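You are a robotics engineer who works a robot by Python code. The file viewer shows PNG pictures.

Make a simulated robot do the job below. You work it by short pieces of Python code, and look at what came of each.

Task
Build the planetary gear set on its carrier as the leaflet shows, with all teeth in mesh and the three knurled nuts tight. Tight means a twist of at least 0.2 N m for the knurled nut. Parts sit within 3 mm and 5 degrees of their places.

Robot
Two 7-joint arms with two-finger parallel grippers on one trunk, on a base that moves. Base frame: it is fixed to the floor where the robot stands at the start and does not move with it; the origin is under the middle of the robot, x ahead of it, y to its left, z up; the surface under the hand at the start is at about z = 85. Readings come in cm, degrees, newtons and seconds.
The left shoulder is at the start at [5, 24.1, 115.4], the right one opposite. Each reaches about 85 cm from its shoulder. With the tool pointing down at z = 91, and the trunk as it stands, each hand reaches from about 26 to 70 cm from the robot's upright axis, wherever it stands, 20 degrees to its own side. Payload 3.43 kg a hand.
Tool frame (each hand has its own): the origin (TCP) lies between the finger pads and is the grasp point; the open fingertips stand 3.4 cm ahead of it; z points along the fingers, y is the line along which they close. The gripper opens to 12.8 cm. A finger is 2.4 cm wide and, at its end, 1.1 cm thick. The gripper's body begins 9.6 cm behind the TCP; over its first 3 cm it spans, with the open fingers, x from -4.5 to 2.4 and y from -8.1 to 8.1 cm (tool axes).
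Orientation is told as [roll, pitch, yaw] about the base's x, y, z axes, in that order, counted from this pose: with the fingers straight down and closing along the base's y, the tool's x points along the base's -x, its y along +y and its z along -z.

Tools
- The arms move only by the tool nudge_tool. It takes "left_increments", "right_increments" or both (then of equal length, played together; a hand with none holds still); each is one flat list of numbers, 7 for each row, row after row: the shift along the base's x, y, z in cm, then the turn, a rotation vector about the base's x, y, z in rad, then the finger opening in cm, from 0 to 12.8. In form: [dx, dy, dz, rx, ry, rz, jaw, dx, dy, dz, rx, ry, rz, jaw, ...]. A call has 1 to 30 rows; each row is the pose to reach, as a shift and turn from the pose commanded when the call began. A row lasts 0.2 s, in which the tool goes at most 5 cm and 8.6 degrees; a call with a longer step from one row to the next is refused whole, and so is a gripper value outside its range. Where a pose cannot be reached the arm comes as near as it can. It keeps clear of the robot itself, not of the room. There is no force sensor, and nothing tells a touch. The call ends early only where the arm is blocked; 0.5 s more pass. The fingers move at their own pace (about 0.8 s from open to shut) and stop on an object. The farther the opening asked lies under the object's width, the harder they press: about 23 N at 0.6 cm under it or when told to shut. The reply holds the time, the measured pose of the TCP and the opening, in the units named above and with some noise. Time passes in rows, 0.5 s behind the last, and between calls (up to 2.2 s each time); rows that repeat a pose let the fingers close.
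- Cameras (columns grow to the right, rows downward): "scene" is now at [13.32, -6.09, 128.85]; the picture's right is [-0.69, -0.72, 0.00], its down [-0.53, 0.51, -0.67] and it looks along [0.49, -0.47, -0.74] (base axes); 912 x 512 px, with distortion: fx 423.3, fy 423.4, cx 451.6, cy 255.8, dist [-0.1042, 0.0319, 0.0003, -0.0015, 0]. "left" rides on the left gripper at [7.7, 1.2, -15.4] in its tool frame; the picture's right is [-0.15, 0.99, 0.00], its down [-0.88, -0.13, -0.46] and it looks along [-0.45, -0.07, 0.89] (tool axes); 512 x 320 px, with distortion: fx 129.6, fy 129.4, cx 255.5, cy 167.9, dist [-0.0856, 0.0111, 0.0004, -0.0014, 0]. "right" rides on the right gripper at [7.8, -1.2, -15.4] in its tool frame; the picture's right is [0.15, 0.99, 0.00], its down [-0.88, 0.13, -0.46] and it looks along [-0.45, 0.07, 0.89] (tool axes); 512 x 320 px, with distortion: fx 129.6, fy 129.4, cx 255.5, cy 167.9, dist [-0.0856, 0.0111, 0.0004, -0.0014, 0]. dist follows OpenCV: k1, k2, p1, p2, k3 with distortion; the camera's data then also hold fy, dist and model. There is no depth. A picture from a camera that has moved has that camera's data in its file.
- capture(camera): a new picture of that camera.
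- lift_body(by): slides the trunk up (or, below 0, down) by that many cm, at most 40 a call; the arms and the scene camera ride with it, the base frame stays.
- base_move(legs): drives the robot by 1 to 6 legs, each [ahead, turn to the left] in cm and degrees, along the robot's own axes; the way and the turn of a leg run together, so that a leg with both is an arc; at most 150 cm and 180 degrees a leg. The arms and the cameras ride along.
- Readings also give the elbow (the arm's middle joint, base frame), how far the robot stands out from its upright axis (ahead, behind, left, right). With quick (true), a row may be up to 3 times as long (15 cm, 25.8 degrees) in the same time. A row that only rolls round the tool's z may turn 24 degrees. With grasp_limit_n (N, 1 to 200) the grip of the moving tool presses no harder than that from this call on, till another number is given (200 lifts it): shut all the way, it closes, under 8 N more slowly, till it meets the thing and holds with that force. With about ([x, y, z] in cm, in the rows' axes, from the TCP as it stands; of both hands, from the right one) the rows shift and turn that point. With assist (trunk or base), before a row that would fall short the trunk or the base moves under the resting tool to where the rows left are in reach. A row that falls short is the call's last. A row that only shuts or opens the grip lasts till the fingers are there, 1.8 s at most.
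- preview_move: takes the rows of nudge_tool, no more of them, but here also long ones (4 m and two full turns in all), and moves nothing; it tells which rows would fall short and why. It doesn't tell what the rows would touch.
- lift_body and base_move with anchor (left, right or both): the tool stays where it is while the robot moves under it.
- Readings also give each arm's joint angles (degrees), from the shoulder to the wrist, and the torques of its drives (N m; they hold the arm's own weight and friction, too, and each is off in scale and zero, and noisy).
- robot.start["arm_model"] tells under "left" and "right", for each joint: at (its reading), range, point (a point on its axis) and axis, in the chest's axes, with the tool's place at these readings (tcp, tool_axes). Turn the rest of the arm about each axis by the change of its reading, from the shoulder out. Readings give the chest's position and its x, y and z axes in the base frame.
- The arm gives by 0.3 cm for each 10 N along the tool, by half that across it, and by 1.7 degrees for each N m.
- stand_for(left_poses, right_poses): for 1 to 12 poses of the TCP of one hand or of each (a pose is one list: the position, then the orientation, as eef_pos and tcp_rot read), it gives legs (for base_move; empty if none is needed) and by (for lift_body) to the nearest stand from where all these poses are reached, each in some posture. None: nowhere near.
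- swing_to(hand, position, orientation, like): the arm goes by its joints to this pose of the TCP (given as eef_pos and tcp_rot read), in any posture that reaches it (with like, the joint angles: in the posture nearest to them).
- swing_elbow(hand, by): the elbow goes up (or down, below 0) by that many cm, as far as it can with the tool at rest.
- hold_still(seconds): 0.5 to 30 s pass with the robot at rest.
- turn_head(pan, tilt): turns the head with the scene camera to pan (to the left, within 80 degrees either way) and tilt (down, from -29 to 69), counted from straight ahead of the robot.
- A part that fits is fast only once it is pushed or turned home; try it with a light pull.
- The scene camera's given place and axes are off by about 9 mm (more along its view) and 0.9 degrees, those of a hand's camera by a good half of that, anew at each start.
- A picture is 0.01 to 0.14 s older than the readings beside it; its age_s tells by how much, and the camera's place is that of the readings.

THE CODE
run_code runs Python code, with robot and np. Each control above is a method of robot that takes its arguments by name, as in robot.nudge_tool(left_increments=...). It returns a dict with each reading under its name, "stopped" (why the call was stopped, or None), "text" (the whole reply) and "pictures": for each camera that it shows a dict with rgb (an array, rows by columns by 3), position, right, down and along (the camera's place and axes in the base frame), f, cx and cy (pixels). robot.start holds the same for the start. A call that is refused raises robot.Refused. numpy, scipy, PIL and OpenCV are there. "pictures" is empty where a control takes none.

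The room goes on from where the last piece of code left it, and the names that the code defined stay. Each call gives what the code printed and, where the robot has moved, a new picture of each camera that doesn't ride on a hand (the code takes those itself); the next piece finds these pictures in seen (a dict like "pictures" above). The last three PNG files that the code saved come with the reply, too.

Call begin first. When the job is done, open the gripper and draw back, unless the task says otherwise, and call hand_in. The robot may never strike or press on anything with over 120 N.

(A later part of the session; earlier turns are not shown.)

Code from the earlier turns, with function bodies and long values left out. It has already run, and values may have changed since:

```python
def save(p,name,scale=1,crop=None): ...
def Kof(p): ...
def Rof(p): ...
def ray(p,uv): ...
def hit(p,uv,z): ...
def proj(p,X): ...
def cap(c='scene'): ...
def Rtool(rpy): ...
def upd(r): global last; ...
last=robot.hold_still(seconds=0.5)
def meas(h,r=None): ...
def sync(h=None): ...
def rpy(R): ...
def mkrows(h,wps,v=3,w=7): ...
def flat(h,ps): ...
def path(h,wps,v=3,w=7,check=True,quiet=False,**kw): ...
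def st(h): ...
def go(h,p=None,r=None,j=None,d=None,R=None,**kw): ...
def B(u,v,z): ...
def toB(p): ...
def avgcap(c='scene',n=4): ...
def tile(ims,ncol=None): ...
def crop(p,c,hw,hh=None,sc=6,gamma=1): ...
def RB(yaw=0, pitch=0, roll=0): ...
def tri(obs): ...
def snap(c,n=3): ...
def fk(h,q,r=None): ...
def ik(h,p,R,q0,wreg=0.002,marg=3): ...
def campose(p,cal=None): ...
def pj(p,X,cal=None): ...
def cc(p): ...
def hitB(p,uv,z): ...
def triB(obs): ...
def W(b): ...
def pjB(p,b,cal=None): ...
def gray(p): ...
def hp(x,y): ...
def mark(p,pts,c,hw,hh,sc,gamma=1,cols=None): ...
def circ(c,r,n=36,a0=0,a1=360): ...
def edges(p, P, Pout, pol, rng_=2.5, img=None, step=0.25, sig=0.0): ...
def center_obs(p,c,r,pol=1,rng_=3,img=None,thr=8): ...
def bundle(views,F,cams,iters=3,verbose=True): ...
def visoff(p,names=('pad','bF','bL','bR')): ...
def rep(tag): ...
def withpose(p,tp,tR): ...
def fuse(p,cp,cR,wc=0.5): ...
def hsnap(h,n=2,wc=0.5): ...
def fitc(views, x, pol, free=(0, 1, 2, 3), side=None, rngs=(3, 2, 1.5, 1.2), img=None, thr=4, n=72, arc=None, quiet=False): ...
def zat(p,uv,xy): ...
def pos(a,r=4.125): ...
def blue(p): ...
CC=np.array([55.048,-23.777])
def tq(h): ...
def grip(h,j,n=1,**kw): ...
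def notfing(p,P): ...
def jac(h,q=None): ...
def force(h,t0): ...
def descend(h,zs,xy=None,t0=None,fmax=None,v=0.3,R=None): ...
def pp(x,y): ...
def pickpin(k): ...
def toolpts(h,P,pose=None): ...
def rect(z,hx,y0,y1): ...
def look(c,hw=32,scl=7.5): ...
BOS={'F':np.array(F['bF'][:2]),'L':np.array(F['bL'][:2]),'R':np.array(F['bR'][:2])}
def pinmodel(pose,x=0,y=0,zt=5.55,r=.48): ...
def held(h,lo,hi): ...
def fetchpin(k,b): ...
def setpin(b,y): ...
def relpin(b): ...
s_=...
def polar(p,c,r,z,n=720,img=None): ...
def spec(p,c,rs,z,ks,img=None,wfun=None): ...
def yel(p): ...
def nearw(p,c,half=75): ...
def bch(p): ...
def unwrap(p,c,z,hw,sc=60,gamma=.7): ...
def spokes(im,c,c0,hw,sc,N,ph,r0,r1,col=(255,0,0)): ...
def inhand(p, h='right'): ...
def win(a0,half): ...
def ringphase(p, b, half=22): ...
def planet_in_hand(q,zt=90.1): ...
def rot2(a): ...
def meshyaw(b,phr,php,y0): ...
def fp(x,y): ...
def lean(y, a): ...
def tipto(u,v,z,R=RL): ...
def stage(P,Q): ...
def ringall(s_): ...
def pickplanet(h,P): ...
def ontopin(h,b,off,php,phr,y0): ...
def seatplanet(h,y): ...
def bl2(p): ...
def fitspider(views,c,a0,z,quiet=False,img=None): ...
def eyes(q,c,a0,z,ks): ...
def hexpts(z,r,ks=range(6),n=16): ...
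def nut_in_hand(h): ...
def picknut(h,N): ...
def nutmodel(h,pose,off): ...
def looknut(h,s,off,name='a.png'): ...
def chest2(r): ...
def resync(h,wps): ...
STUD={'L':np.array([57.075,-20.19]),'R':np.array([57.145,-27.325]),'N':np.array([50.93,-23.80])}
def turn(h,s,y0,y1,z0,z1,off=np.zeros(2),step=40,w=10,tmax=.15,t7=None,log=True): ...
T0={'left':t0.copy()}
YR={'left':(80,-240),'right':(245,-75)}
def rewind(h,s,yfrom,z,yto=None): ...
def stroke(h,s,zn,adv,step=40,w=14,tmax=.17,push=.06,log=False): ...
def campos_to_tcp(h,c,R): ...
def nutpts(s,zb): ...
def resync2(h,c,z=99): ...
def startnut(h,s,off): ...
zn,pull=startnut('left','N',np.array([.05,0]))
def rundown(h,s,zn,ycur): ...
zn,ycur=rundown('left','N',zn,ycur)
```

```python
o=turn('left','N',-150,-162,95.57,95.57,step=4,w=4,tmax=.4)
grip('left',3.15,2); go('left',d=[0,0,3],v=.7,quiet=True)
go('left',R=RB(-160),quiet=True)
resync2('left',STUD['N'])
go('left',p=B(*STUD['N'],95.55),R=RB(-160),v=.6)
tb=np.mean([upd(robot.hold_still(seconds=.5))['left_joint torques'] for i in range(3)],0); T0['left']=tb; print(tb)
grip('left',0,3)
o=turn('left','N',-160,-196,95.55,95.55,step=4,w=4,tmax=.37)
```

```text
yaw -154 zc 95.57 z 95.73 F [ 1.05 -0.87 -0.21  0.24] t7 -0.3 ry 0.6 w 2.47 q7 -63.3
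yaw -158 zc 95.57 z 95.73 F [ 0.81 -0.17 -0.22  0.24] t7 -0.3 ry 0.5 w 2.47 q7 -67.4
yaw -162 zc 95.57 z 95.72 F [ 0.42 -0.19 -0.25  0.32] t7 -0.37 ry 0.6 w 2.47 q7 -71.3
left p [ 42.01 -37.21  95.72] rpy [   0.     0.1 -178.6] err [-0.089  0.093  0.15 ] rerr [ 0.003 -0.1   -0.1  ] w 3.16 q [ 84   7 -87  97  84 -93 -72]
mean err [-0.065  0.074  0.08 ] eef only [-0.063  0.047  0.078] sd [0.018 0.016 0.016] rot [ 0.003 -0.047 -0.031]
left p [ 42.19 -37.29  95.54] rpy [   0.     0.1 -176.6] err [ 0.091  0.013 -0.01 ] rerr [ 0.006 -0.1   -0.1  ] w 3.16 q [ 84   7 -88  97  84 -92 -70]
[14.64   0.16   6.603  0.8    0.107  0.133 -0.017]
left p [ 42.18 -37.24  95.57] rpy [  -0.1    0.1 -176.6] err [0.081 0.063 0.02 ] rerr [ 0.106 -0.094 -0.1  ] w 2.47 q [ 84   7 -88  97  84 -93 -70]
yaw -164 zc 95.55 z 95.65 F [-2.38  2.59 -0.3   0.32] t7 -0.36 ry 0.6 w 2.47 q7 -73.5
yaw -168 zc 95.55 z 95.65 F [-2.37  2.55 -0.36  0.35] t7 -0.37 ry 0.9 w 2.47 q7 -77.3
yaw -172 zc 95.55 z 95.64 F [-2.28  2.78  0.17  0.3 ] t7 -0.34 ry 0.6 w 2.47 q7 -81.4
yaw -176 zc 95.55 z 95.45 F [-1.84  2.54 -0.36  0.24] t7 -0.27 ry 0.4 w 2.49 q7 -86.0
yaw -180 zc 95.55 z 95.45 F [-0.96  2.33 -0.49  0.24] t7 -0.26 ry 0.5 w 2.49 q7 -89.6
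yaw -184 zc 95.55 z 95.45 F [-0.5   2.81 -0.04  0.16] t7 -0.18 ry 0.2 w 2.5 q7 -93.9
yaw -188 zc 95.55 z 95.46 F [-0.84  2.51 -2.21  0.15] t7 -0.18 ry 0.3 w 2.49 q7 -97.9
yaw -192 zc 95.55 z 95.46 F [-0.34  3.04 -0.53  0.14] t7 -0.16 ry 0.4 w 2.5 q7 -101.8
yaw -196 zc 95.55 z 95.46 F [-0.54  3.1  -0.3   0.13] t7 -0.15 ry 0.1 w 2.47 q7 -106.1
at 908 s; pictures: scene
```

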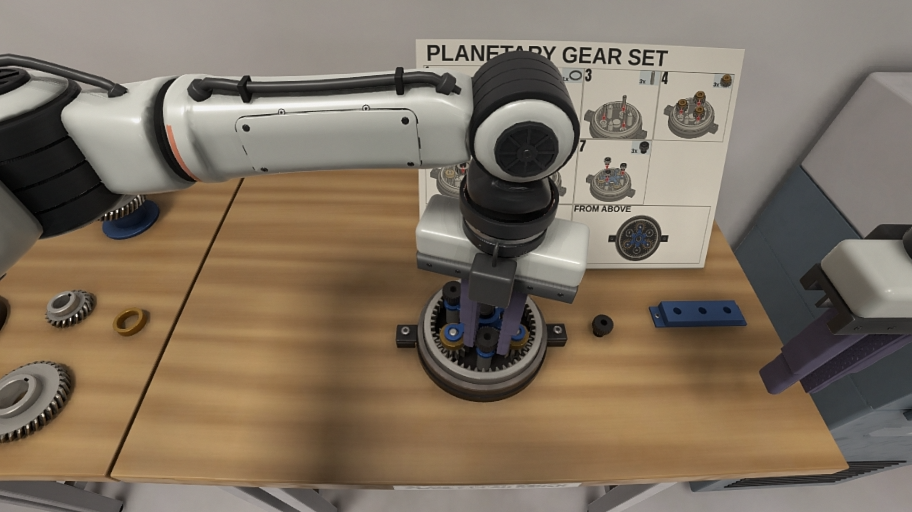

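```python
grip('left',3.15,2); go('left',d=[0,0,3.8],v=.7,quiet=True)
go('left',p=B(52,-5,100),R=RB(-90),quiet=True); go('left',p=B(52,8,102),R=RB(0),quiet=True)
st('right')
go('right',p=B(55,-38,99),R=RB(0),j=12.8,quiet=True)
resync2('right',(56,-34))
WV=[]
for u,v,z,yy in [(57,-33,98,0),(56,-33,98,-70),(56,-33,98,0),(56,-33,98,80),(55,-33,98,160),(55,-33,98,230),(56,-33,98,120),(57,-36,98,30)]:
    go('right',p=B(u,v,z),R=RB(yy),w=8.5,quiet=True); WV.append(hsnap('right'))
n3=fitc(WV,[56.18,-39.24,87.25,1.26],-1,side='far',n=48,rngs=(3,2,1.5,1.2),arc=notfing)
n3b=fitc(WV,[*n3[:2],87.44,.35],-1,n=24,rngs=(2,1.5,1.2),arc=notfing)
sR=fitc(WV,[*STUD['R'],91.5,.35],1,n=24,rngs=(2,1.5,1.2),arc=notfing)
eR=fitc(WV,[*STUD['R'],90.8,1.05],1,img=blue,n=24,rngs=(2,1.5,1.2),side='far',arc=notfing)
for s in 'LN': fitc(WV,[*STUD[s],93.1,1.25],-1,n=36,side='far',rngs=(2,1.5,1.2),arc=notfing)
```

```text
left p [ 42.09 -37.43  95.64] rpy [  0.   -0.1 147.5] err [-0.009 -0.127  0.09 ] rerr [0.054 0.084 0.   ] w 3.19 q [  84    7  -88   97   85  -92 -106]
right p [ 27.33 -62.26 100.06] rpy [  0.    0.3 -16.7] err [0.012 0.016 0.03 ] rerr [ 0.086  0.287 -0.2  ] w 2.62 q [ 77  81 -69 134  94 -97  52]
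mean err [ 0.015 -0.044 -0.103] eef only [-0.038 -0.044 -0.121] sd [0.019 0.013 0.014] rot [ 0.056  0.4   -0.159]
circle [ 56.146 -39.265  87.061   1.275] n 204 mad 0.136
circle [ 56.161 -39.268  87.326   0.347] n 192 mad 0.126
circle [ 57.148 -27.329  91.641   0.317] n 186 mad 0.186
circle [ 57.103 -27.253  91.06    1.088] n 79 mad 0.125
circle [ 57.081 -20.149  93.087   1.26 ] n 78 mad 0.203
circle [ 50.972 -23.873  93.199   1.23 ] n 104 mad 0.164
at 942 s; pictures: scene
```

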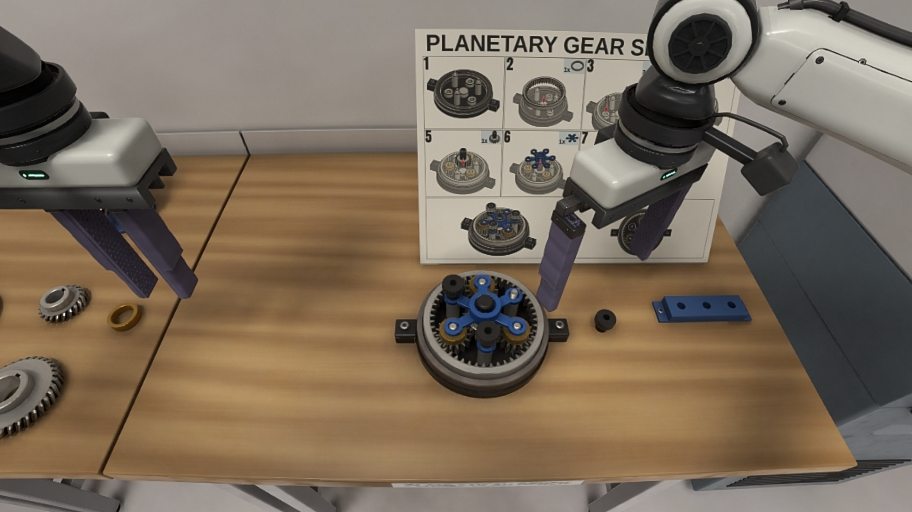

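```python
go('right',p=B(56.16,-39.26,97),R=RB(0),j=3.6,n=4,quiet=True)
off=picknut('right',np.array([56.16,-39.26]))
go('right',p=B(*(STUD['R']-rot2(0)@off),99),v=1.2,quiet=True); held('right',2.1,2.6)
go('right',p=B(*(STUD['R']-rot2(0)@off),97.1),v=.6)
looknut('right','R',off)
```

```text
z 90.60 err [0.14 0.03 0.23] F [0. 0. 0. 0.] w 3.65
z 90.20 err [-0.03 -0.02  0.16] F [-0.26  0.11  1.13 -0.01] w 3.65
z 89.95 err [ 0.01 -0.02  0.04] F [-0.09 -0.07  0.57 -0.02] w 3.65
z 89.82 err [-0.03  0.05  0.03] F [-0.13  0.09  0.71  0.02] w 3.65
before [-0.105 -0.071]
right p [ 42.75 -53.62  89.9 ] rpy [  0.   -0.3 -16.5] err [ 0.053 -0.026  0.08 ] rerr [-0.085 -0.288  0.   ] w 2.54 q [ 72  45 -79 108  77 -92  61]
[ 0.226 -0.136 -0.44  -0.006]
in hand [-0.091 -0.007]
right p [ 47.21 -42.53  97.09] rpy [  0.   -0.3 -16.7] err [ 0.09  -0.081 -0.01 ] rerr [-0.086 -0.287 -0.2  ] w 2.54 q [ 82  24 -78  99  84 -99  73]
at 959 s; pictures: scene, a.png
```

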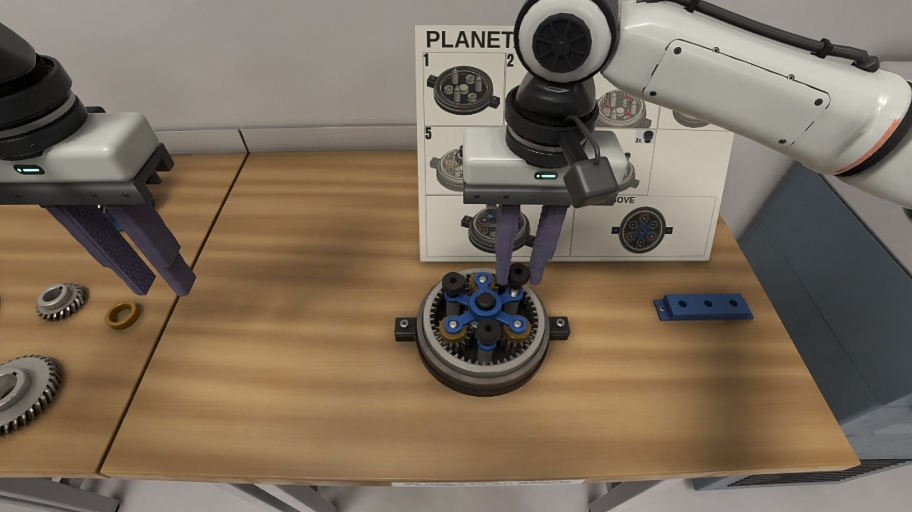

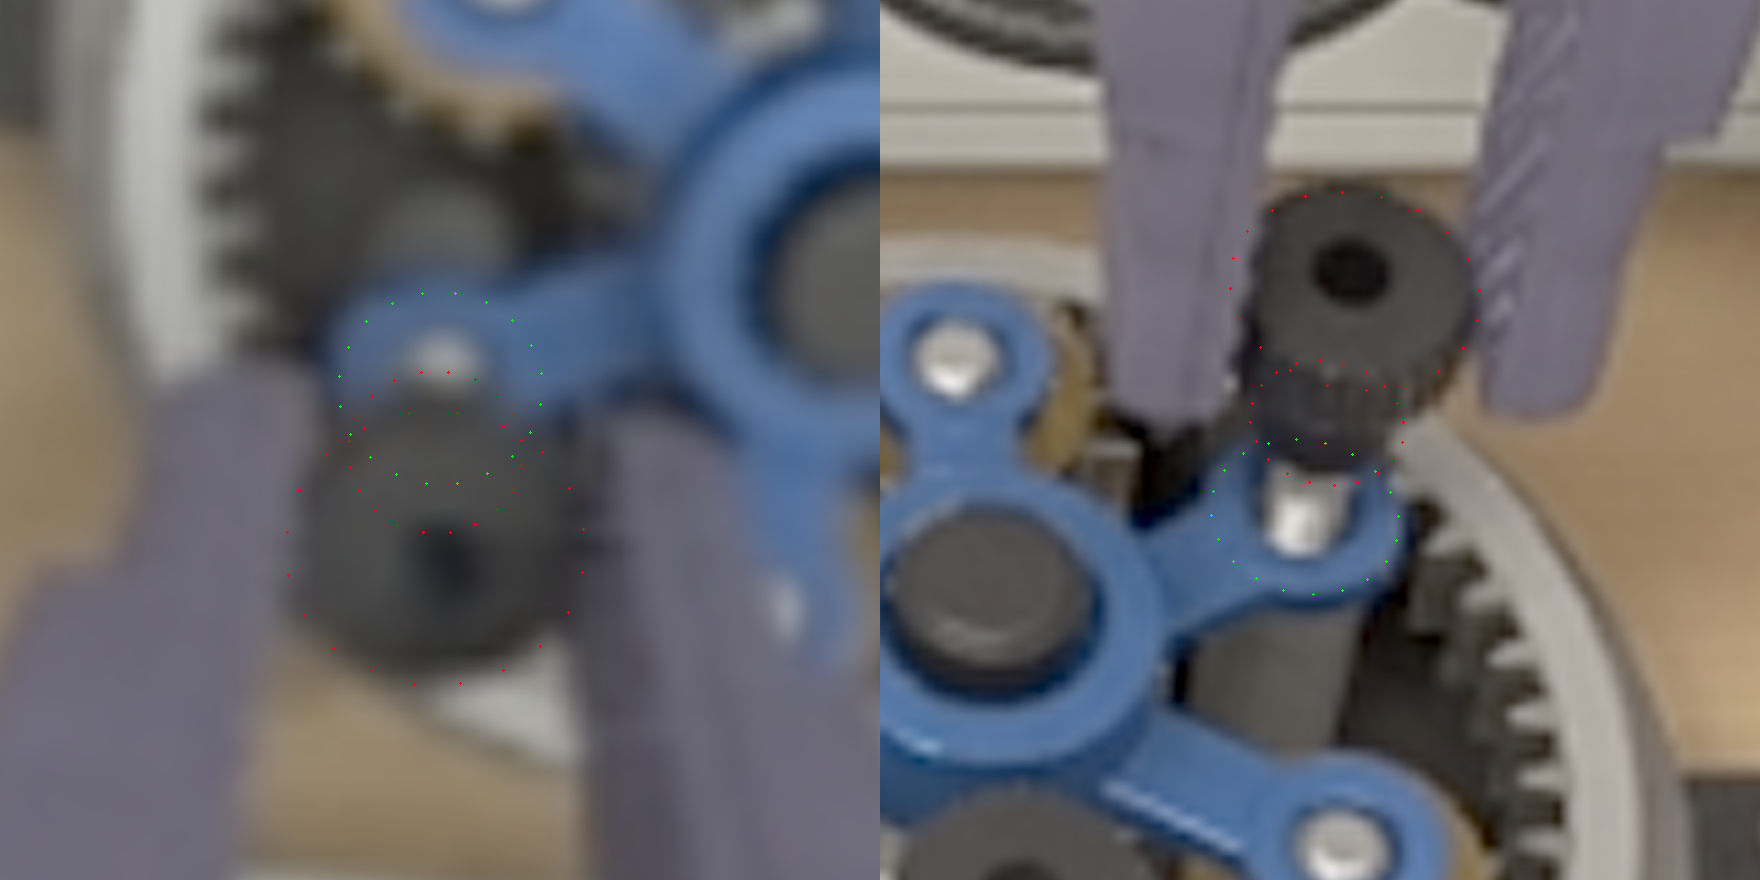

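```python
YR['right']=(232,-88); off=np.array([-.06,0])
go('right',p=B(*(STUD['R']-rot2(116)@off),97.1),R=RB(116),w=8)
zn,pull=startnut('right','R',off); ycur=-88; print(zn,pull)
```

```text
right p [ 47.01 -42.37  97.21] rpy [-0.2 -0.2 99.5] err [-0.011  0.001  0.11 ] rerr [ 0.23  -0.164 -0.   ] w 2.54 q [ 85  25 -81  99  86 -97 -43]
z 96.70 err [-0.02 -0.17 -0.03] F [0. 0. 0. 0.] w 2.54
z 96.55 err [0.   0.02 0.05] F [ 0.21 -0.11 -0.3  -0.04] w 2.54
z 96.40 err [ 0.05 -0.    0.  ] F [ 0.09 -0.02 -0.23 -0.04] w 2.54
z 96.30 err [-0.04  0.08 -0.03] F [ 0.34  0.25 -0.2  -0.03] w 2.54
z 96.20 err [0.08 0.05 0.05] F [ 1.1   0.83  0.32 -0.04] w 2.54
z 96.10 err [0.07 0.06 0.15] F [ 0.14  0.32  3.65 -0.05] w 2.54
contact at 96.2305202547941
yaw 192 zc 96.08 z 96.24 F [ 0.3   0.05  3.   -0.  ] t7 -0.02 ry 0.1 w 2.54 q7 -119.2
yaw 152 zc 96.07 z 96.23 F [ 1.1   0.39  3.1  -0.01] t7 -0.02 ry 0.0 w 2.54 q7 -79.1
yaw 112 zc 96.05 z 96.21 F [ 1.17  0.55  2.88 -0.02] t7 -0.04 ry -0.1 w 2.54 q7 -39.3
yaw 72 zc 96.04 z 96.20 F [2.2  0.06 3.55 0.01] t7 -0.02 ry -0.1 w 2.54 q7 0.7
yaw 32 zc 96.03 z 96.13 F [ 1.23 -0.16  3.14 -0.02] t7 -0.02 ry 0.1 w 2.54 q7 40.2
yaw -8 zc 96.02 z 96.12 F [ 0.93  0.25  3.53 -0.03] t7 -0.02 ry -0.2 w 2.54 q7 80.3
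yaw -48 zc 96.00 z 96.11 F [ 1.03 -0.38  3.37 -0.02] t7 -0.02 ry -0.2 w 2.54 q7 120.5
yaw -88 zc 95.99 z 96.09 F [ 0.59  0.14  3.92 -0.03] t7 -0.02 ry -0.1 w 2.54 q7 160.2
z 96.13 err [-0.    0.06 -0.04] F [ 1.82  0.91 -7.46 -0.07] w 2.54
z 96.28 err [ 0.01  0.06 -0.19] F [  1.45   1.08 -11.27  -0.05] w 2.54
z 96.43 err [ 0.01  0.06 -0.33] F [  1.16   1.37 -14.66  -0.06] w 2.54
z 96.23 err [ 0.01  0.06 -0.13] F [ -1.1    0.61 -10.31  -0.11] w 2.54
z 96.13 err [ 0.01  0.06 -0.03] F [-1.67  0.25 -7.78 -0.12] w 2.54
96.1305202547941 -14.656764611893506
at 980 s; pictures: scene
```

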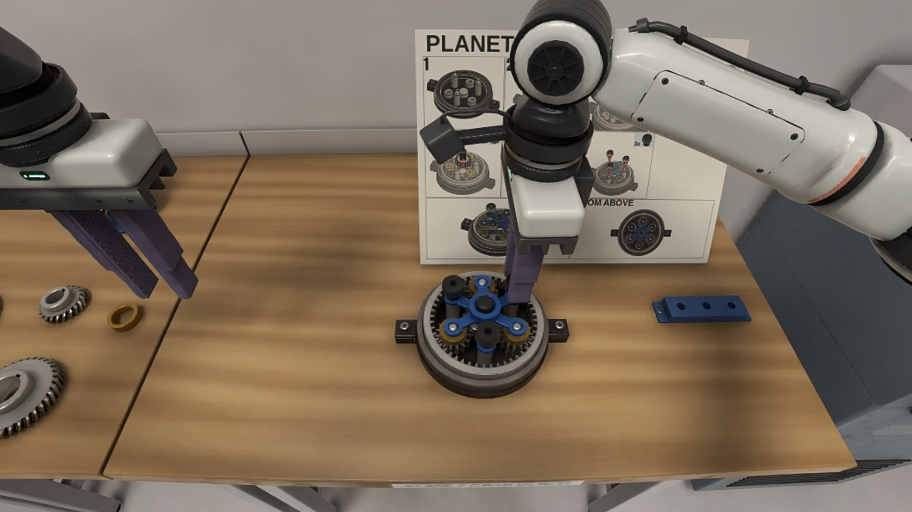

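```python
zn=96.02
zn,ycur=rundown('right','R',zn,ycur)
```

```text
stroke to yaw -88  mean z 95.993 (cmd 95.928) Fz [-0.6 -0.6 -0.2 -0.4 -0.5 -0.3 -1.1 -0.8] t7 [-0.03 -0.04 -0.02 -0.03 -0.03 -0.01 -0.03 -0.04]
stroke to yaw -88  mean z 95.949 (cmd 95.818) Fz [-0.7 -0.1 -0.3 -0.8 -1.1 -0.8 -0.8 -0.6] t7 [-0.02 -0.02 -0.03 -0.03 -0.01 -0.03 -0.04 -0.04]
stroke to yaw -88  mean z 95.733 (cmd 95.708) Fz [-0.7 -0.6 -0.5 -0.4 -0.4 -0.6 -1.3 -0.5] t7 [-0.05 -0.04 -0.04 -0.02 -0.04 -0.04 -0.04 -0.06]
stroke to yaw -8  mean z 95.802 (cmd 95.615) Fz [-0.8  2.8  3.1  2.7  3.3  3.5  3.   2.9  3.5  2.9 -0.1  2.1] t7 [-0.03 -0.03 -0.03 -0.03 -0.04 -0.04 -0.01  0.    0.07  0.11  0.11  0.16]
total 1520.0 zn 95.6075 yaw -8.0
at 1039 s; pictures: scene
```

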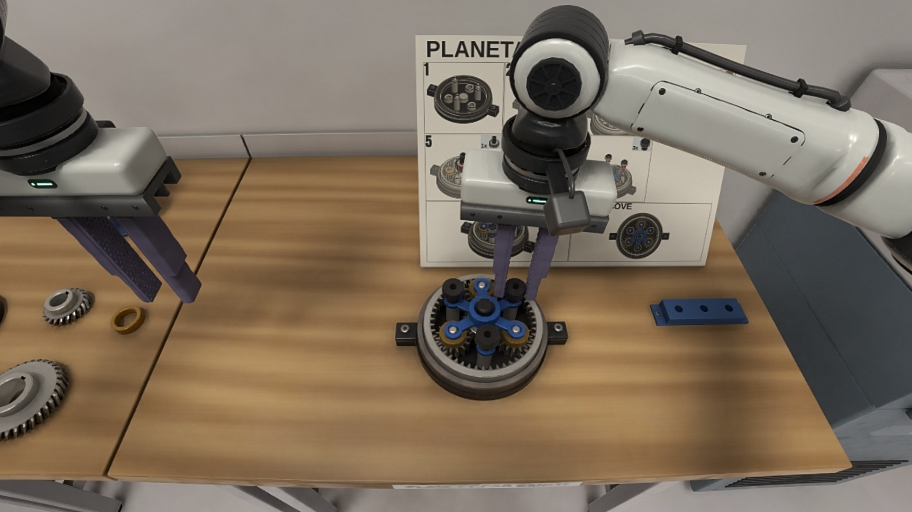

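```python
o=turn('right','R',-8,-68,95.57,95.57,step=6,w=3,tmax=.38)
grip('right',3.15,2); go('right',d=[0,0,3],v=.7,quiet=True)
go('right',R=RB(-40),quiet=True)
resync2('right',STUD['R'])
go('right',p=B(*STUD['R'],95.55),R=RB(-40),v=.6)
tb=np.mean([upd(robot.hold_still(seconds=.5))['right_joint torques'] for i in range(3)],0); T0['right']=tb; print(tb)
grip('right',0,3)
o=turn('right','R',-40,-84,95.55,95.55,step=4,w=4,tmax=.37)
```

```text
yaw -14 zc 95.57 z 95.70 F [0.8  0.27 2.74 0.14] t7 0.15 ry 0.3 w 2.51 q7 85.9
yaw -20 zc 95.57 z 95.68 F [0.79 0.26 3.06 0.09] t7 0.1 ry 0.3 w 2.52 q7 92.1
yaw -26 zc 95.57 z 95.67 F [ 0.83  0.38 -0.19  0.07] t7 0.07 ry 0.4 w 2.52 q7 98.0
yaw -32 zc 95.57 z 95.67 F [ 0.45  0.08 -0.54  0.  ] t7 0.0 ry 0.2 w 2.49 q7 103.9
yaw -38 zc 95.57 z 95.67 F [ 0.63 -0.5   0.7   0.13] t7 0.1 ry 0.4 w 2.48 q7 109.9
yaw -44 zc 95.57 z 95.67 F [ 0.46 -0.07  1.9   0.15] t7 0.15 ry 0.6 w 2.49 q7 115.4
yaw -50 zc 95.57 z 95.66 F [ 0.87  0.56 -0.05  0.12] t7 0.12 ry 0.4 w 2.5 q7 121.9
yaw -56 zc 95.57 z 95.66 F [ 0.95  0.52 -0.23  0.08] t7 0.08 ry 0.3 w 2.5 q7 127.8
yaw -62 zc 95.57 z 95.66 F [ 0.67  0.32 -0.59  0.04] t7 0.04 ry 0.2 w 2.53 q7 133.8
yaw -68 zc 95.57 z 95.66 F [ 0.55  0.05 -0.29  0.06] t7 0.07 ry 0.3 w 2.44 q7 139.4
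right p [ 47.09 -42.38  95.66] rpy [  0.   -0.2 -84.7] err [0.059 0.05  0.09 ] rerr [-0.199 -0.019 -0.2  ] w 3.18 q [  75   24  -74   99   78 -102  140]
mean err [-0.036 -0.025  0.063] eef only [-0.015 -0.009  0.081] sd [0.017 0.017 0.016] rot [-0.204 -0.123 -0.038]
right p [ 47.22 -42.46  95.5 ] rpy [ -0.1  -0.3 -56.4] err [ 0.189 -0.03  -0.05 ] rerr [-0.305 -0.082  0.1  ] w 3.18 q [ 80  24 -79  99  81 -98 113]
[16.54  -0.357  8.733  0.     0.053  0.003 -0.06 ]
right p [ 47.09 -42.49  95.42] rpy [ -0.3  -0.1 -56.6] err [ 0.059 -0.06  -0.13 ] rerr [-0.249  0.195 -0.1  ] w 2.47 q [ 80  24 -79  99  81 -98 112]
yaw -44 zc 95.55 z 95.42 F [-1.41 -2.76  0.27  0.21] t7 0.17 ry 0.6 w 2.49 q7 115.9
yaw -48 zc 95.55 z 95.41 F [-0.53 -2.78  0.6   0.17] t7 0.11 ry 0.7 w 2.49 q7 119.7
yaw -52 zc 95.55 z 95.41 F [-2.56 -0.77 -0.39  0.16] t7 0.1 ry 0.5 w 2.53 q7 123.8
yaw -56 zc 95.55 z 95.41 F [-0.4  -0.44 -0.19  0.16] t7 0.1 ry 0.4 w 2.53 q7 127.9
yaw -60 zc 95.55 z 95.42 F [-0.07 -0.06 -0.31  0.12] t7 0.07 ry 0.2 w 2.53 q7 132.0
yaw -64 zc 95.55 z 95.41 F [-2.32 -0.81 -0.16  0.05] t7 0.01 ry 0.3 w 2.48 q7 135.7
yaw -68 zc 95.55 z 95.42 F [-1.93 -1.13 -0.37  0.03] t7 -0.01 ry 0.3 w 2.45 q7 139.7
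yaw -72 zc 95.55 z 95.42 F [-1.37 -2.31  0.19  0.11] t7 0.08 ry 0.2 w 2.48 q7 143.9
yaw -76 zc 95.55 z 95.53 F [-3.4  -0.85  0.38  0.15] t7 0.1 ry 0.6 w 2.48 q7 147.6
yaw -80 zc 95.55 z 95.53 F [-2.69 -1.05 -0.62  0.2 ] t7 0.15 ry 0.7 w 2.47 q7 151.4
yaw -84 zc 95.55 z 95.53 F [-3.01 -2.44 -0.55  0.16] t7 0.1 ry 0.4 w 2.47 q7 155.7
at 1065 s; pictures: scene
```

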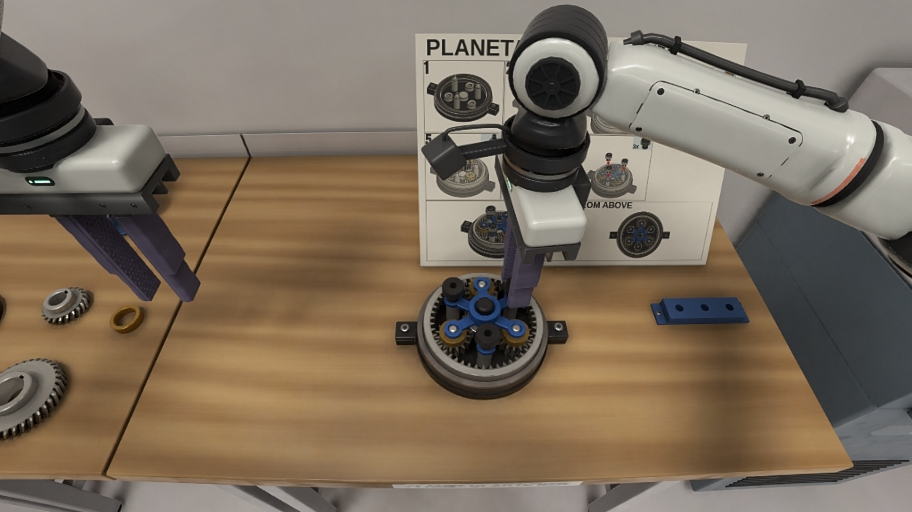

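```python
grip('right',3.15,2); go('right',d=[0,0,3.8],v=.7,quiet=True)
go('right',p=B(46,-54,102),R=RB(0),quiet=True)
go('left',p=B(*STUD['R'],100),R=RB(-20),j=3.15)
resync2('left',STUD['R'])
go('left',p=B(*STUD['R'],95.55),R=RB(-20),v=.6)
tb=np.mean([upd(robot.hold_still(seconds=.5))['left_joint torques'] for i in range(3)],0); T0['left']=tb; print(tb)
grip('left',0,3)
o=turn('left','R',-20,-100,95.55,95.55,step=5,w=3,tmax=.37)
```

```text
right p [ 47.23 -42.43  95.61] rpy [  -0.1   -0.2 -100.7] err [ 0.199 -0.     0.06 ] rerr [-0.178  0.135 -0.2  ] w 3.11 q [  78   24  -77   98   80 -100  156]
left p [ 47.04 -42.46  99.87] rpy [  0.5   0.  -36.5] err [ 0.009 -0.03  -0.13 ] rerr [ 0.402 -0.297  0.   ] w 3.19 q [ 93  -2 -87  76  92 -94  58]
mean err [-0.081 -0.157 -0.025] eef only [ 0.005 -0.086  0.002] sd [0.032 0.022 0.018] rot [ 0.148 -0.33  -0.003]
left p [ 47.14 -42.46  95.61] rpy [ -0.3   0.1 -36.5] err [ 0.109 -0.03   0.06 ] rerr [-0.182  0.259  0.   ] w 3.19 q [ 87  -1 -88  76  87 -91  58]
[15.807  0.44   6.33   0.52   0.15   0.127 -0.013]
left p [ 47.09 -42.51  95.62] rpy [ -0.4   0.  -36.4] err [ 0.059 -0.08   0.07 ] rerr [-0.322  0.238  0.1  ] w 2.47 q [ 87  -1 -88  76  87 -91  58]
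yaw -25 zc 95.55 z 95.72 F [-0.5  -2.71  0.06  0.28] t7 -0.29 ry 0.6 w 2.52 q7 53.2
yaw -30 zc 95.55 z 95.72 F [-0.41 -2.51 -0.29  0.22] t7 -0.23 ry 0.3 w 2.5 q7 48.0
yaw -35 zc 95.55 z 95.72 F [-0.69 -2.54 -0.47  0.12] t7 -0.14 ry 0.3 w 2.5 q7 42.9
yaw -40 zc 95.55 z 95.69 F [-2.22 -0.71 -0.08  0.04] t7 -0.05 ry 0.1 w 2.46 q7 37.8
yaw -45 zc 95.55 z 95.70 F [-0.9  -3.08 -0.29  0.24] t7 -0.26 ry 0.2 w 2.45 q7 33.1
yaw -50 zc 95.55 z 95.56 F [-0.97 -3.17 -0.16  0.32] t7 -0.34 ry 0.7 w 2.45 q7 28.5
yaw -55 zc 95.55 z 95.56 F [-0.67 -1.46 -0.05  0.27] t7 -0.28 ry 0.6 w 2.49 q7 23.3
yaw -60 zc 95.55 z 95.56 F [-0.93 -1.01 -0.19  0.21] t7 -0.22 ry 0.6 w 2.49 q7 18.3
yaw -65 zc 95.55 z 95.55 F [-1.09 -1.44 -0.2   0.19] t7 -0.19 ry 0.3 w 2.49 q7 13.1
yaw -70 zc 95.55 z 95.55 F [-0.44 -0.83  0.18  0.14] t7 -0.15 ry 0.1 w 2.48 q7 7.8
yaw -75 zc 95.55 z 95.55 F [-0.72 -0.35  0.15  0.21] t7 -0.22 ry 0.2 w 2.44 q7 2.9
yaw -80 zc 95.55 z 95.55 F [-1.07 -0.66 -0.1   0.31] t7 -0.32 ry 0.8 w 2.45 q7 -1.6
yaw -85 zc 95.55 z 95.55 F [-0.71 -0.41  0.28  0.3 ] t7 -0.3 ry 0.5 w 2.5 q7 -6.8
yaw -90 zc 95.55 z 95.55 F [-0.82 -1.56  0.06  0.24] t7 -0.25 ry 0.5 w 2.51 q7 -11.9
yaw -95 zc 95.55 z 95.55 F [-0.4  -0.21 -0.22  0.21] t7 -0.21 ry 0.5 w 2.52 q7 -16.9
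yaw -100 zc 95.55 z 95.55 F [-0.3   0.04  0.29  0.18] t7 -0.16 ry 0.2 w 2.51 q7 -22.0
at 1093 s; pictures: scene
```

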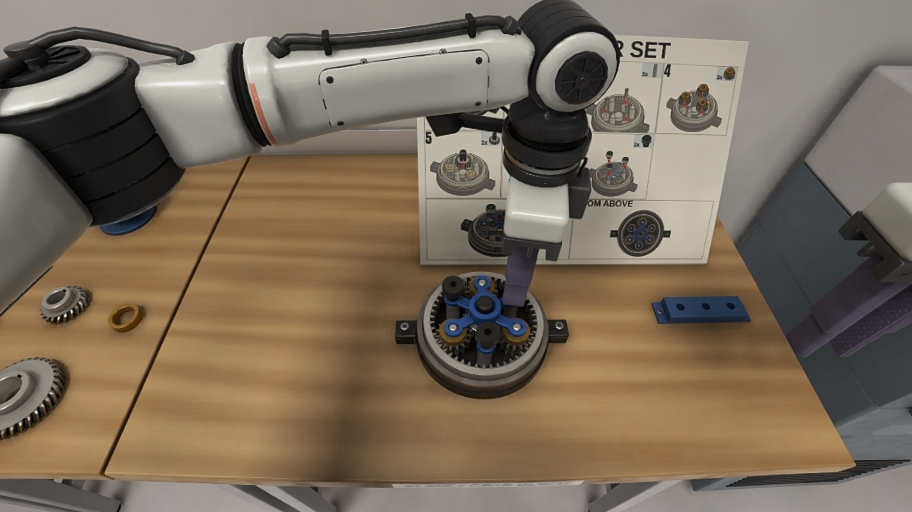

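```python
def recheck(s,y0,span=44):
    go('left',p=B(*STUD[s],99.3),R=RB(y0),w=8,quiet=True)
    go('left',p=B(*STUD[s],95.55),v=.6,quiet=True)
    tb=np.mean([upd(robot.hold_still(seconds=.5))['left_joint torques'] for i in range(2)],0); T0['left']=tb
    grip('left',0,3)
    o=np.array(turn('left',s,y0,y0-span,95.55,95.55,step=4,w=4,tmax=.36,log=True)); print(s,'peak',(tb[6]-o[:,4]).max())
    grip('left',3.15,2); go('left',d=[0,0,3.8],v=.7,quiet=True)
grip('left',3.15,2); go('left',d=[0,0,3.8],v=.7,quiet=True)
go('left',p=B(*STUD['L'],99.3),R=RB(-100),quiet=True); resync2('left',STUD['L'])
recheck('L',-98)
go('left',p=B(*STUD['N'],99.3),R=RB(-158),quiet=True); resync2('left',STUD['N'])
recheck('N',-158)
```

```text
left p [ 47.11 -42.33  95.54] rpy [  -0.5    0.4 -116.3] err [ 0.079  0.1   -0.01 ] rerr [0.581 0.27  0.202] w 3.2 q [ 87  -1 -88  76  86 -92 -22]
mean err [0.046 0.018 0.048] eef only [ 0.081 -0.008  0.06 ] sd [0.019 0.019 0.018] rot [0.211 0.068 0.187]
left p [ 49.05 -35.49  95.53] rpy [  -0.1    0.1 -114.8] err [ 0.06   0.079 -0.02 ] rerr [ 0.133  0.049 -0.3  ] w 2.47 q [ 84  12 -84  90  84 -94 -21]
yaw -102 zc 95.55 z 95.53 F [0.54 1.78 0.58 0.28] t7 -0.29 ry 0.2 w 2.49 q7 -24.2
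yaw -106 zc 95.55 z 95.53 F [0.34 0.3  0.15 0.26] t7 -0.27 ry 0.4 w 2.5 q7 -28.2
yaw -110 zc 95.55 z 95.53 F [0.16 0.17 0.03 0.2 ] t7 -0.21 ry 0.3 w 2.5 q7 -32.3
yaw -114 zc 95.55 z 95.53 F [ 0.11  0.19 -0.3   0.15] t7 -0.16 ry -0.1 w 2.5 q7 -36.5
yaw -118 zc 95.55 z 95.53 F [0.11 0.15 0.09 0.13] t7 -0.13 ry -0.1 w 2.48 q7 -40.7
yaw -122 zc 95.55 z 95.53 F [ 0.04  0.2  -0.42  0.17] t7 -0.18 ry 0.3 w 2.47 q7 -44.4
yaw -126 zc 95.55 z 95.53 F [ 0.06  0.22 -0.19  0.31] t7 -0.31 ry 0.6 w 2.47 q7 -48.0
yaw -130 zc 95.55 z 95.53 F [-0.01  0.29  0.19  0.37] t7 -0.37 ry 0.6 w 2.46 q7 -52.1
yaw -134 zc 95.55 z 95.53 F [ 1.86 -0.6   0.15  0.3 ] t7 -0.3 ry 0.1 w 2.49 q7 -56.4
yaw -138 zc 95.55 z 95.53 F [ 0.63 -0.1   0.11  0.31] t7 -0.3 ry 0.3 w 2.47 q7 -60.2
yaw -142 zc 95.55 z 95.53 F [ 0.17 -0.04 -0.27  0.23] t7 -0.24 ry 0.3 w 2.48 q7 -64.3
L peak 0.36
left p [ 49.05 -35.52  95.53] rpy [   0.1   -0.2 -158.7] err [ 0.06   0.049 -0.02 ] rerr [-0.166  0.15  -0.2  ] w 3.13 q [ 84  12 -85  90  84 -94 -65]
mean err [ 0.033  0.017 -0.022] eef only [ 0.02  -0.008 -0.005] sd [0.017 0.02  0.015] rot [ 0.101  0.127 -0.159]
left p [ 42.11 -37.2   95.56] rpy [   0.     0.2 -174.6] err [0.011 0.103 0.01 ] rerr [ 0.019 -0.199 -0.1  ] w 2.52 q [ 85   7 -87  98  86 -93 -68]
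yaw -162 zc 95.55 z 95.56 F [ 0.95 -2.48 -0.49  0.15] t7 -0.15 ry 0.3 w 2.5 q7 -71.5
yaw -166 zc 95.55 z 95.56 F [ 0.97 -0.89  0.38  0.07] t7 -0.06 ry 0.3 w 2.49 q7 -75.5
yaw -170 zc 95.55 z 95.56 F [ 1.62 -0.76  0.88  0.28] t7 -0.26 ry 0.8 w 2.49 q7 -78.9
yaw -174 zc 95.55 z 95.56 F [ 0.22 -0.31  0.22  0.36] t7 -0.36 ry 0.8 w 2.45 q7 -83.1
yaw -178 zc 95.55 z 95.56 F [ 0.03 -0.1   0.05  0.41] t7 -0.41 ry 0.3 w 2.44 q7 -87.4
N peak 0.40499999999999997
left p [ 42.16 -37.32  95.56] rpy [  0.2   0.1 165.3] err [ 0.061 -0.017  0.01 ] rerr [-0.219 -0.046 -0.2  ] w 3.17 q [ 86   7 -87  98  86 -93 -88]
at 1131 s; pictures: scene
```

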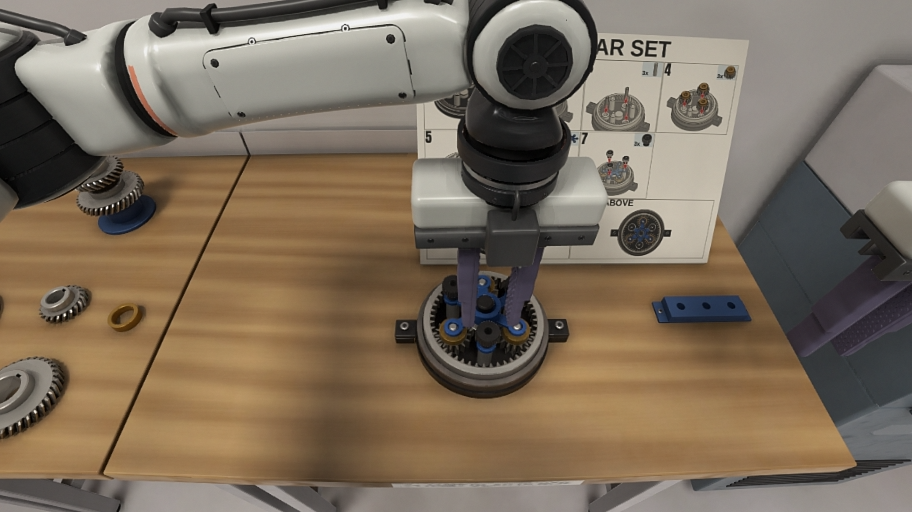

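```python
ZV=[]
for u,v,z,yy in [(55,-24,100,-170),(55,-24,100,-90),(55,-24,100,70),(61,-24,100,0)]:
    if yy==70: go('left',R=RB(0),quiet=True)
    go('left',p=B(u,v,z),R=RB(yy),j=12.8,w=8,quiet=True); ZV.append(hsnap('left',3))
go('left',p=B(48,6,106),R=RB(0),j=12.8)
go('right',p=B(44,-54,106),R=RB(0),j=12.8,n=5)
upd(robot.hold_still(seconds=2)); sc=snap('scene',5)
for s in 'LRN': print('nut',s,STUD[s],fitc(ZV+[sc],[*STUD[s],93.1,1.25],-1,n=36,side='far',rngs=(2,1.5,1.2),arc=notfing,quiet=True))
print('ring',CC,fitc(ZV+[sc],[*CC,88.92,7.1],1,rngs=(2,1.5,1.2),arc=notfing,quiet=True))
print('sun',fitc(ZV+[sc],[*CC,92.3,1.0],-1,img=blue,n=48,side='far',rngs=(2,1.5,1.2),quiet=True))
for b in 'FLR': print('pin',b,BOS[b],fitc(ZV+[sc],[*BOS[b],90.7,.42],1,n=24,rngs=(2,1.5,1.2),quiet=True))
save(tile([crop(sc,pjB(sc,[*CC,90])[0],80,80,6,.65),unwrap(ZV[-1],CC,89,8,60,.7)]),'a.png')
```

```text
left p [ 47.64  -7.82 106.08] rpy [  0.    0.  -16.6] err [-0.087  0.06   0.08 ] rerr [-0.   0.  -0.1] w 12.82 q [  85   62  -63  126  102 -110   65]
right p [ 26.81 -64.24 106.12] rpy [  0.1  -0.1 -16.4] err [-0.041  0.033  0.12 ] rerr [ 0.068 -0.124  0.1  ] w 12.82 q [  88   82  -66  129  104 -107   49]
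nut L [ 57.075 -20.19 ] [ 57.093 -20.241  93.005   1.316]
nut R [ 57.145 -27.325] [ 57.126 -27.314  93.137   1.26 ]
nut N [ 50.96 -23.81] [ 51.012 -23.833  93.286   1.263]
ring [ 55.048 -23.777] [ 55.023 -23.805  89.293   6.997]
sun [ 55.038 -23.779  92.318   1.034]
pin F [ 59.179 -23.739] [ 59.094 -23.706  90.857   0.359]
pin L [ 52.952 -20.23 ] [ 52.861 -20.209  90.811   0.353]
pin R [ 53.018 -27.365] [ 52.98  -27.327  90.834   0.351]
at 1148 s; pictures: scene, a.png
```

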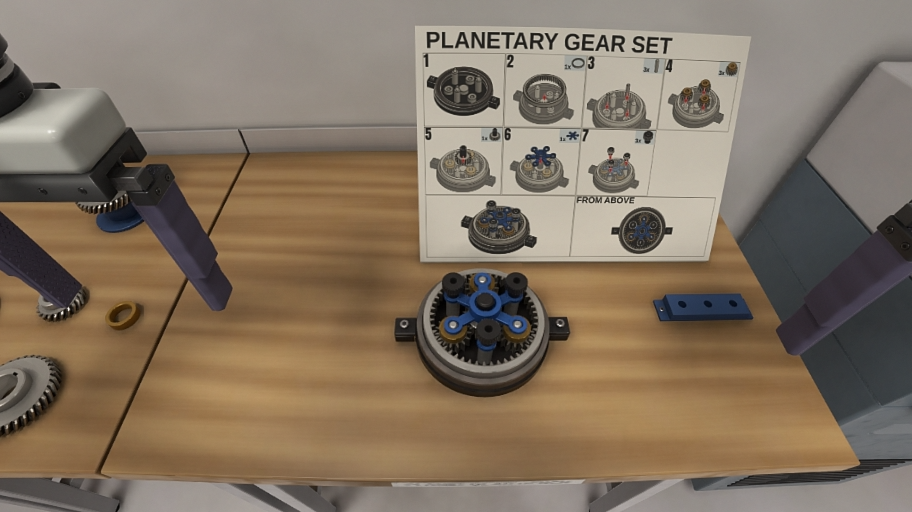

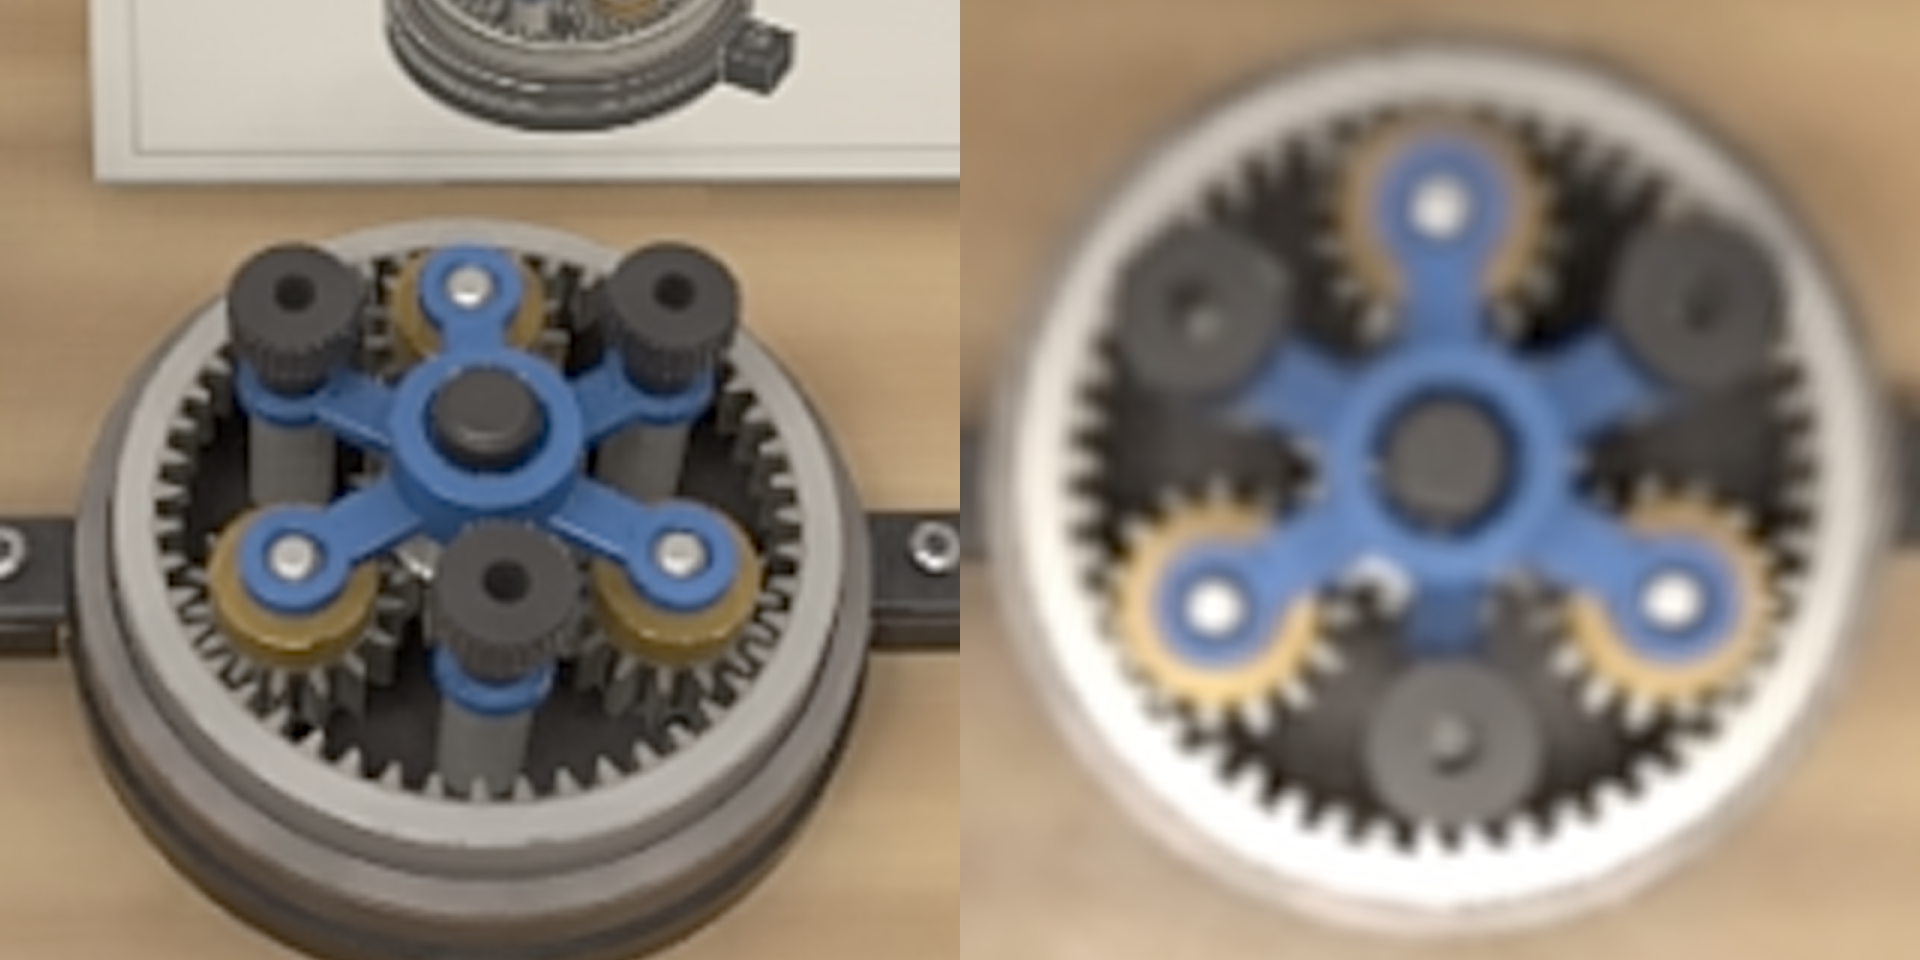

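```python
near=lambda p,P:P[:,0]<CC[0]+2
for nm,q in (('now',sc),('after placing',s_)):
    r1=fitc([q],[*CC,88.92,7.09],1,free=(0,1,2),rngs=(2,1.5,1.2),arc=near,quiet=True)
    r1b=fitc([q],[*CC,88.92,7.09],1,free=(2,),rngs=(2,1.5,1.2),arc=near,quiet=True)
    r2=fitc([q],[*CC,87.9,7.93],1,free=(2,),rngs=(2,1.5,1.2),arc=lambda p,P:P[:,0]<CC[0]-4,quiet=True)
    print(nm,r1,r1b[2],'rim',r2[2],'ring top above rim',r1b[2]-r2[2])
```

```text
now [ 55.151 -23.803  88.856   7.09 ] 89.08370116530237 rim 88.0677084084383 ring top above rim 1.0159927568640654
after placing [ 55.167 -23.756  88.859   7.09 ] 89.11016982003036 rim 88.27664460912268 ring top above rim 0.8335252109076805
at 1148 s; pictures: none, as the robot has not moved
```

Request:
hand_in()

```text
Handed in.
```

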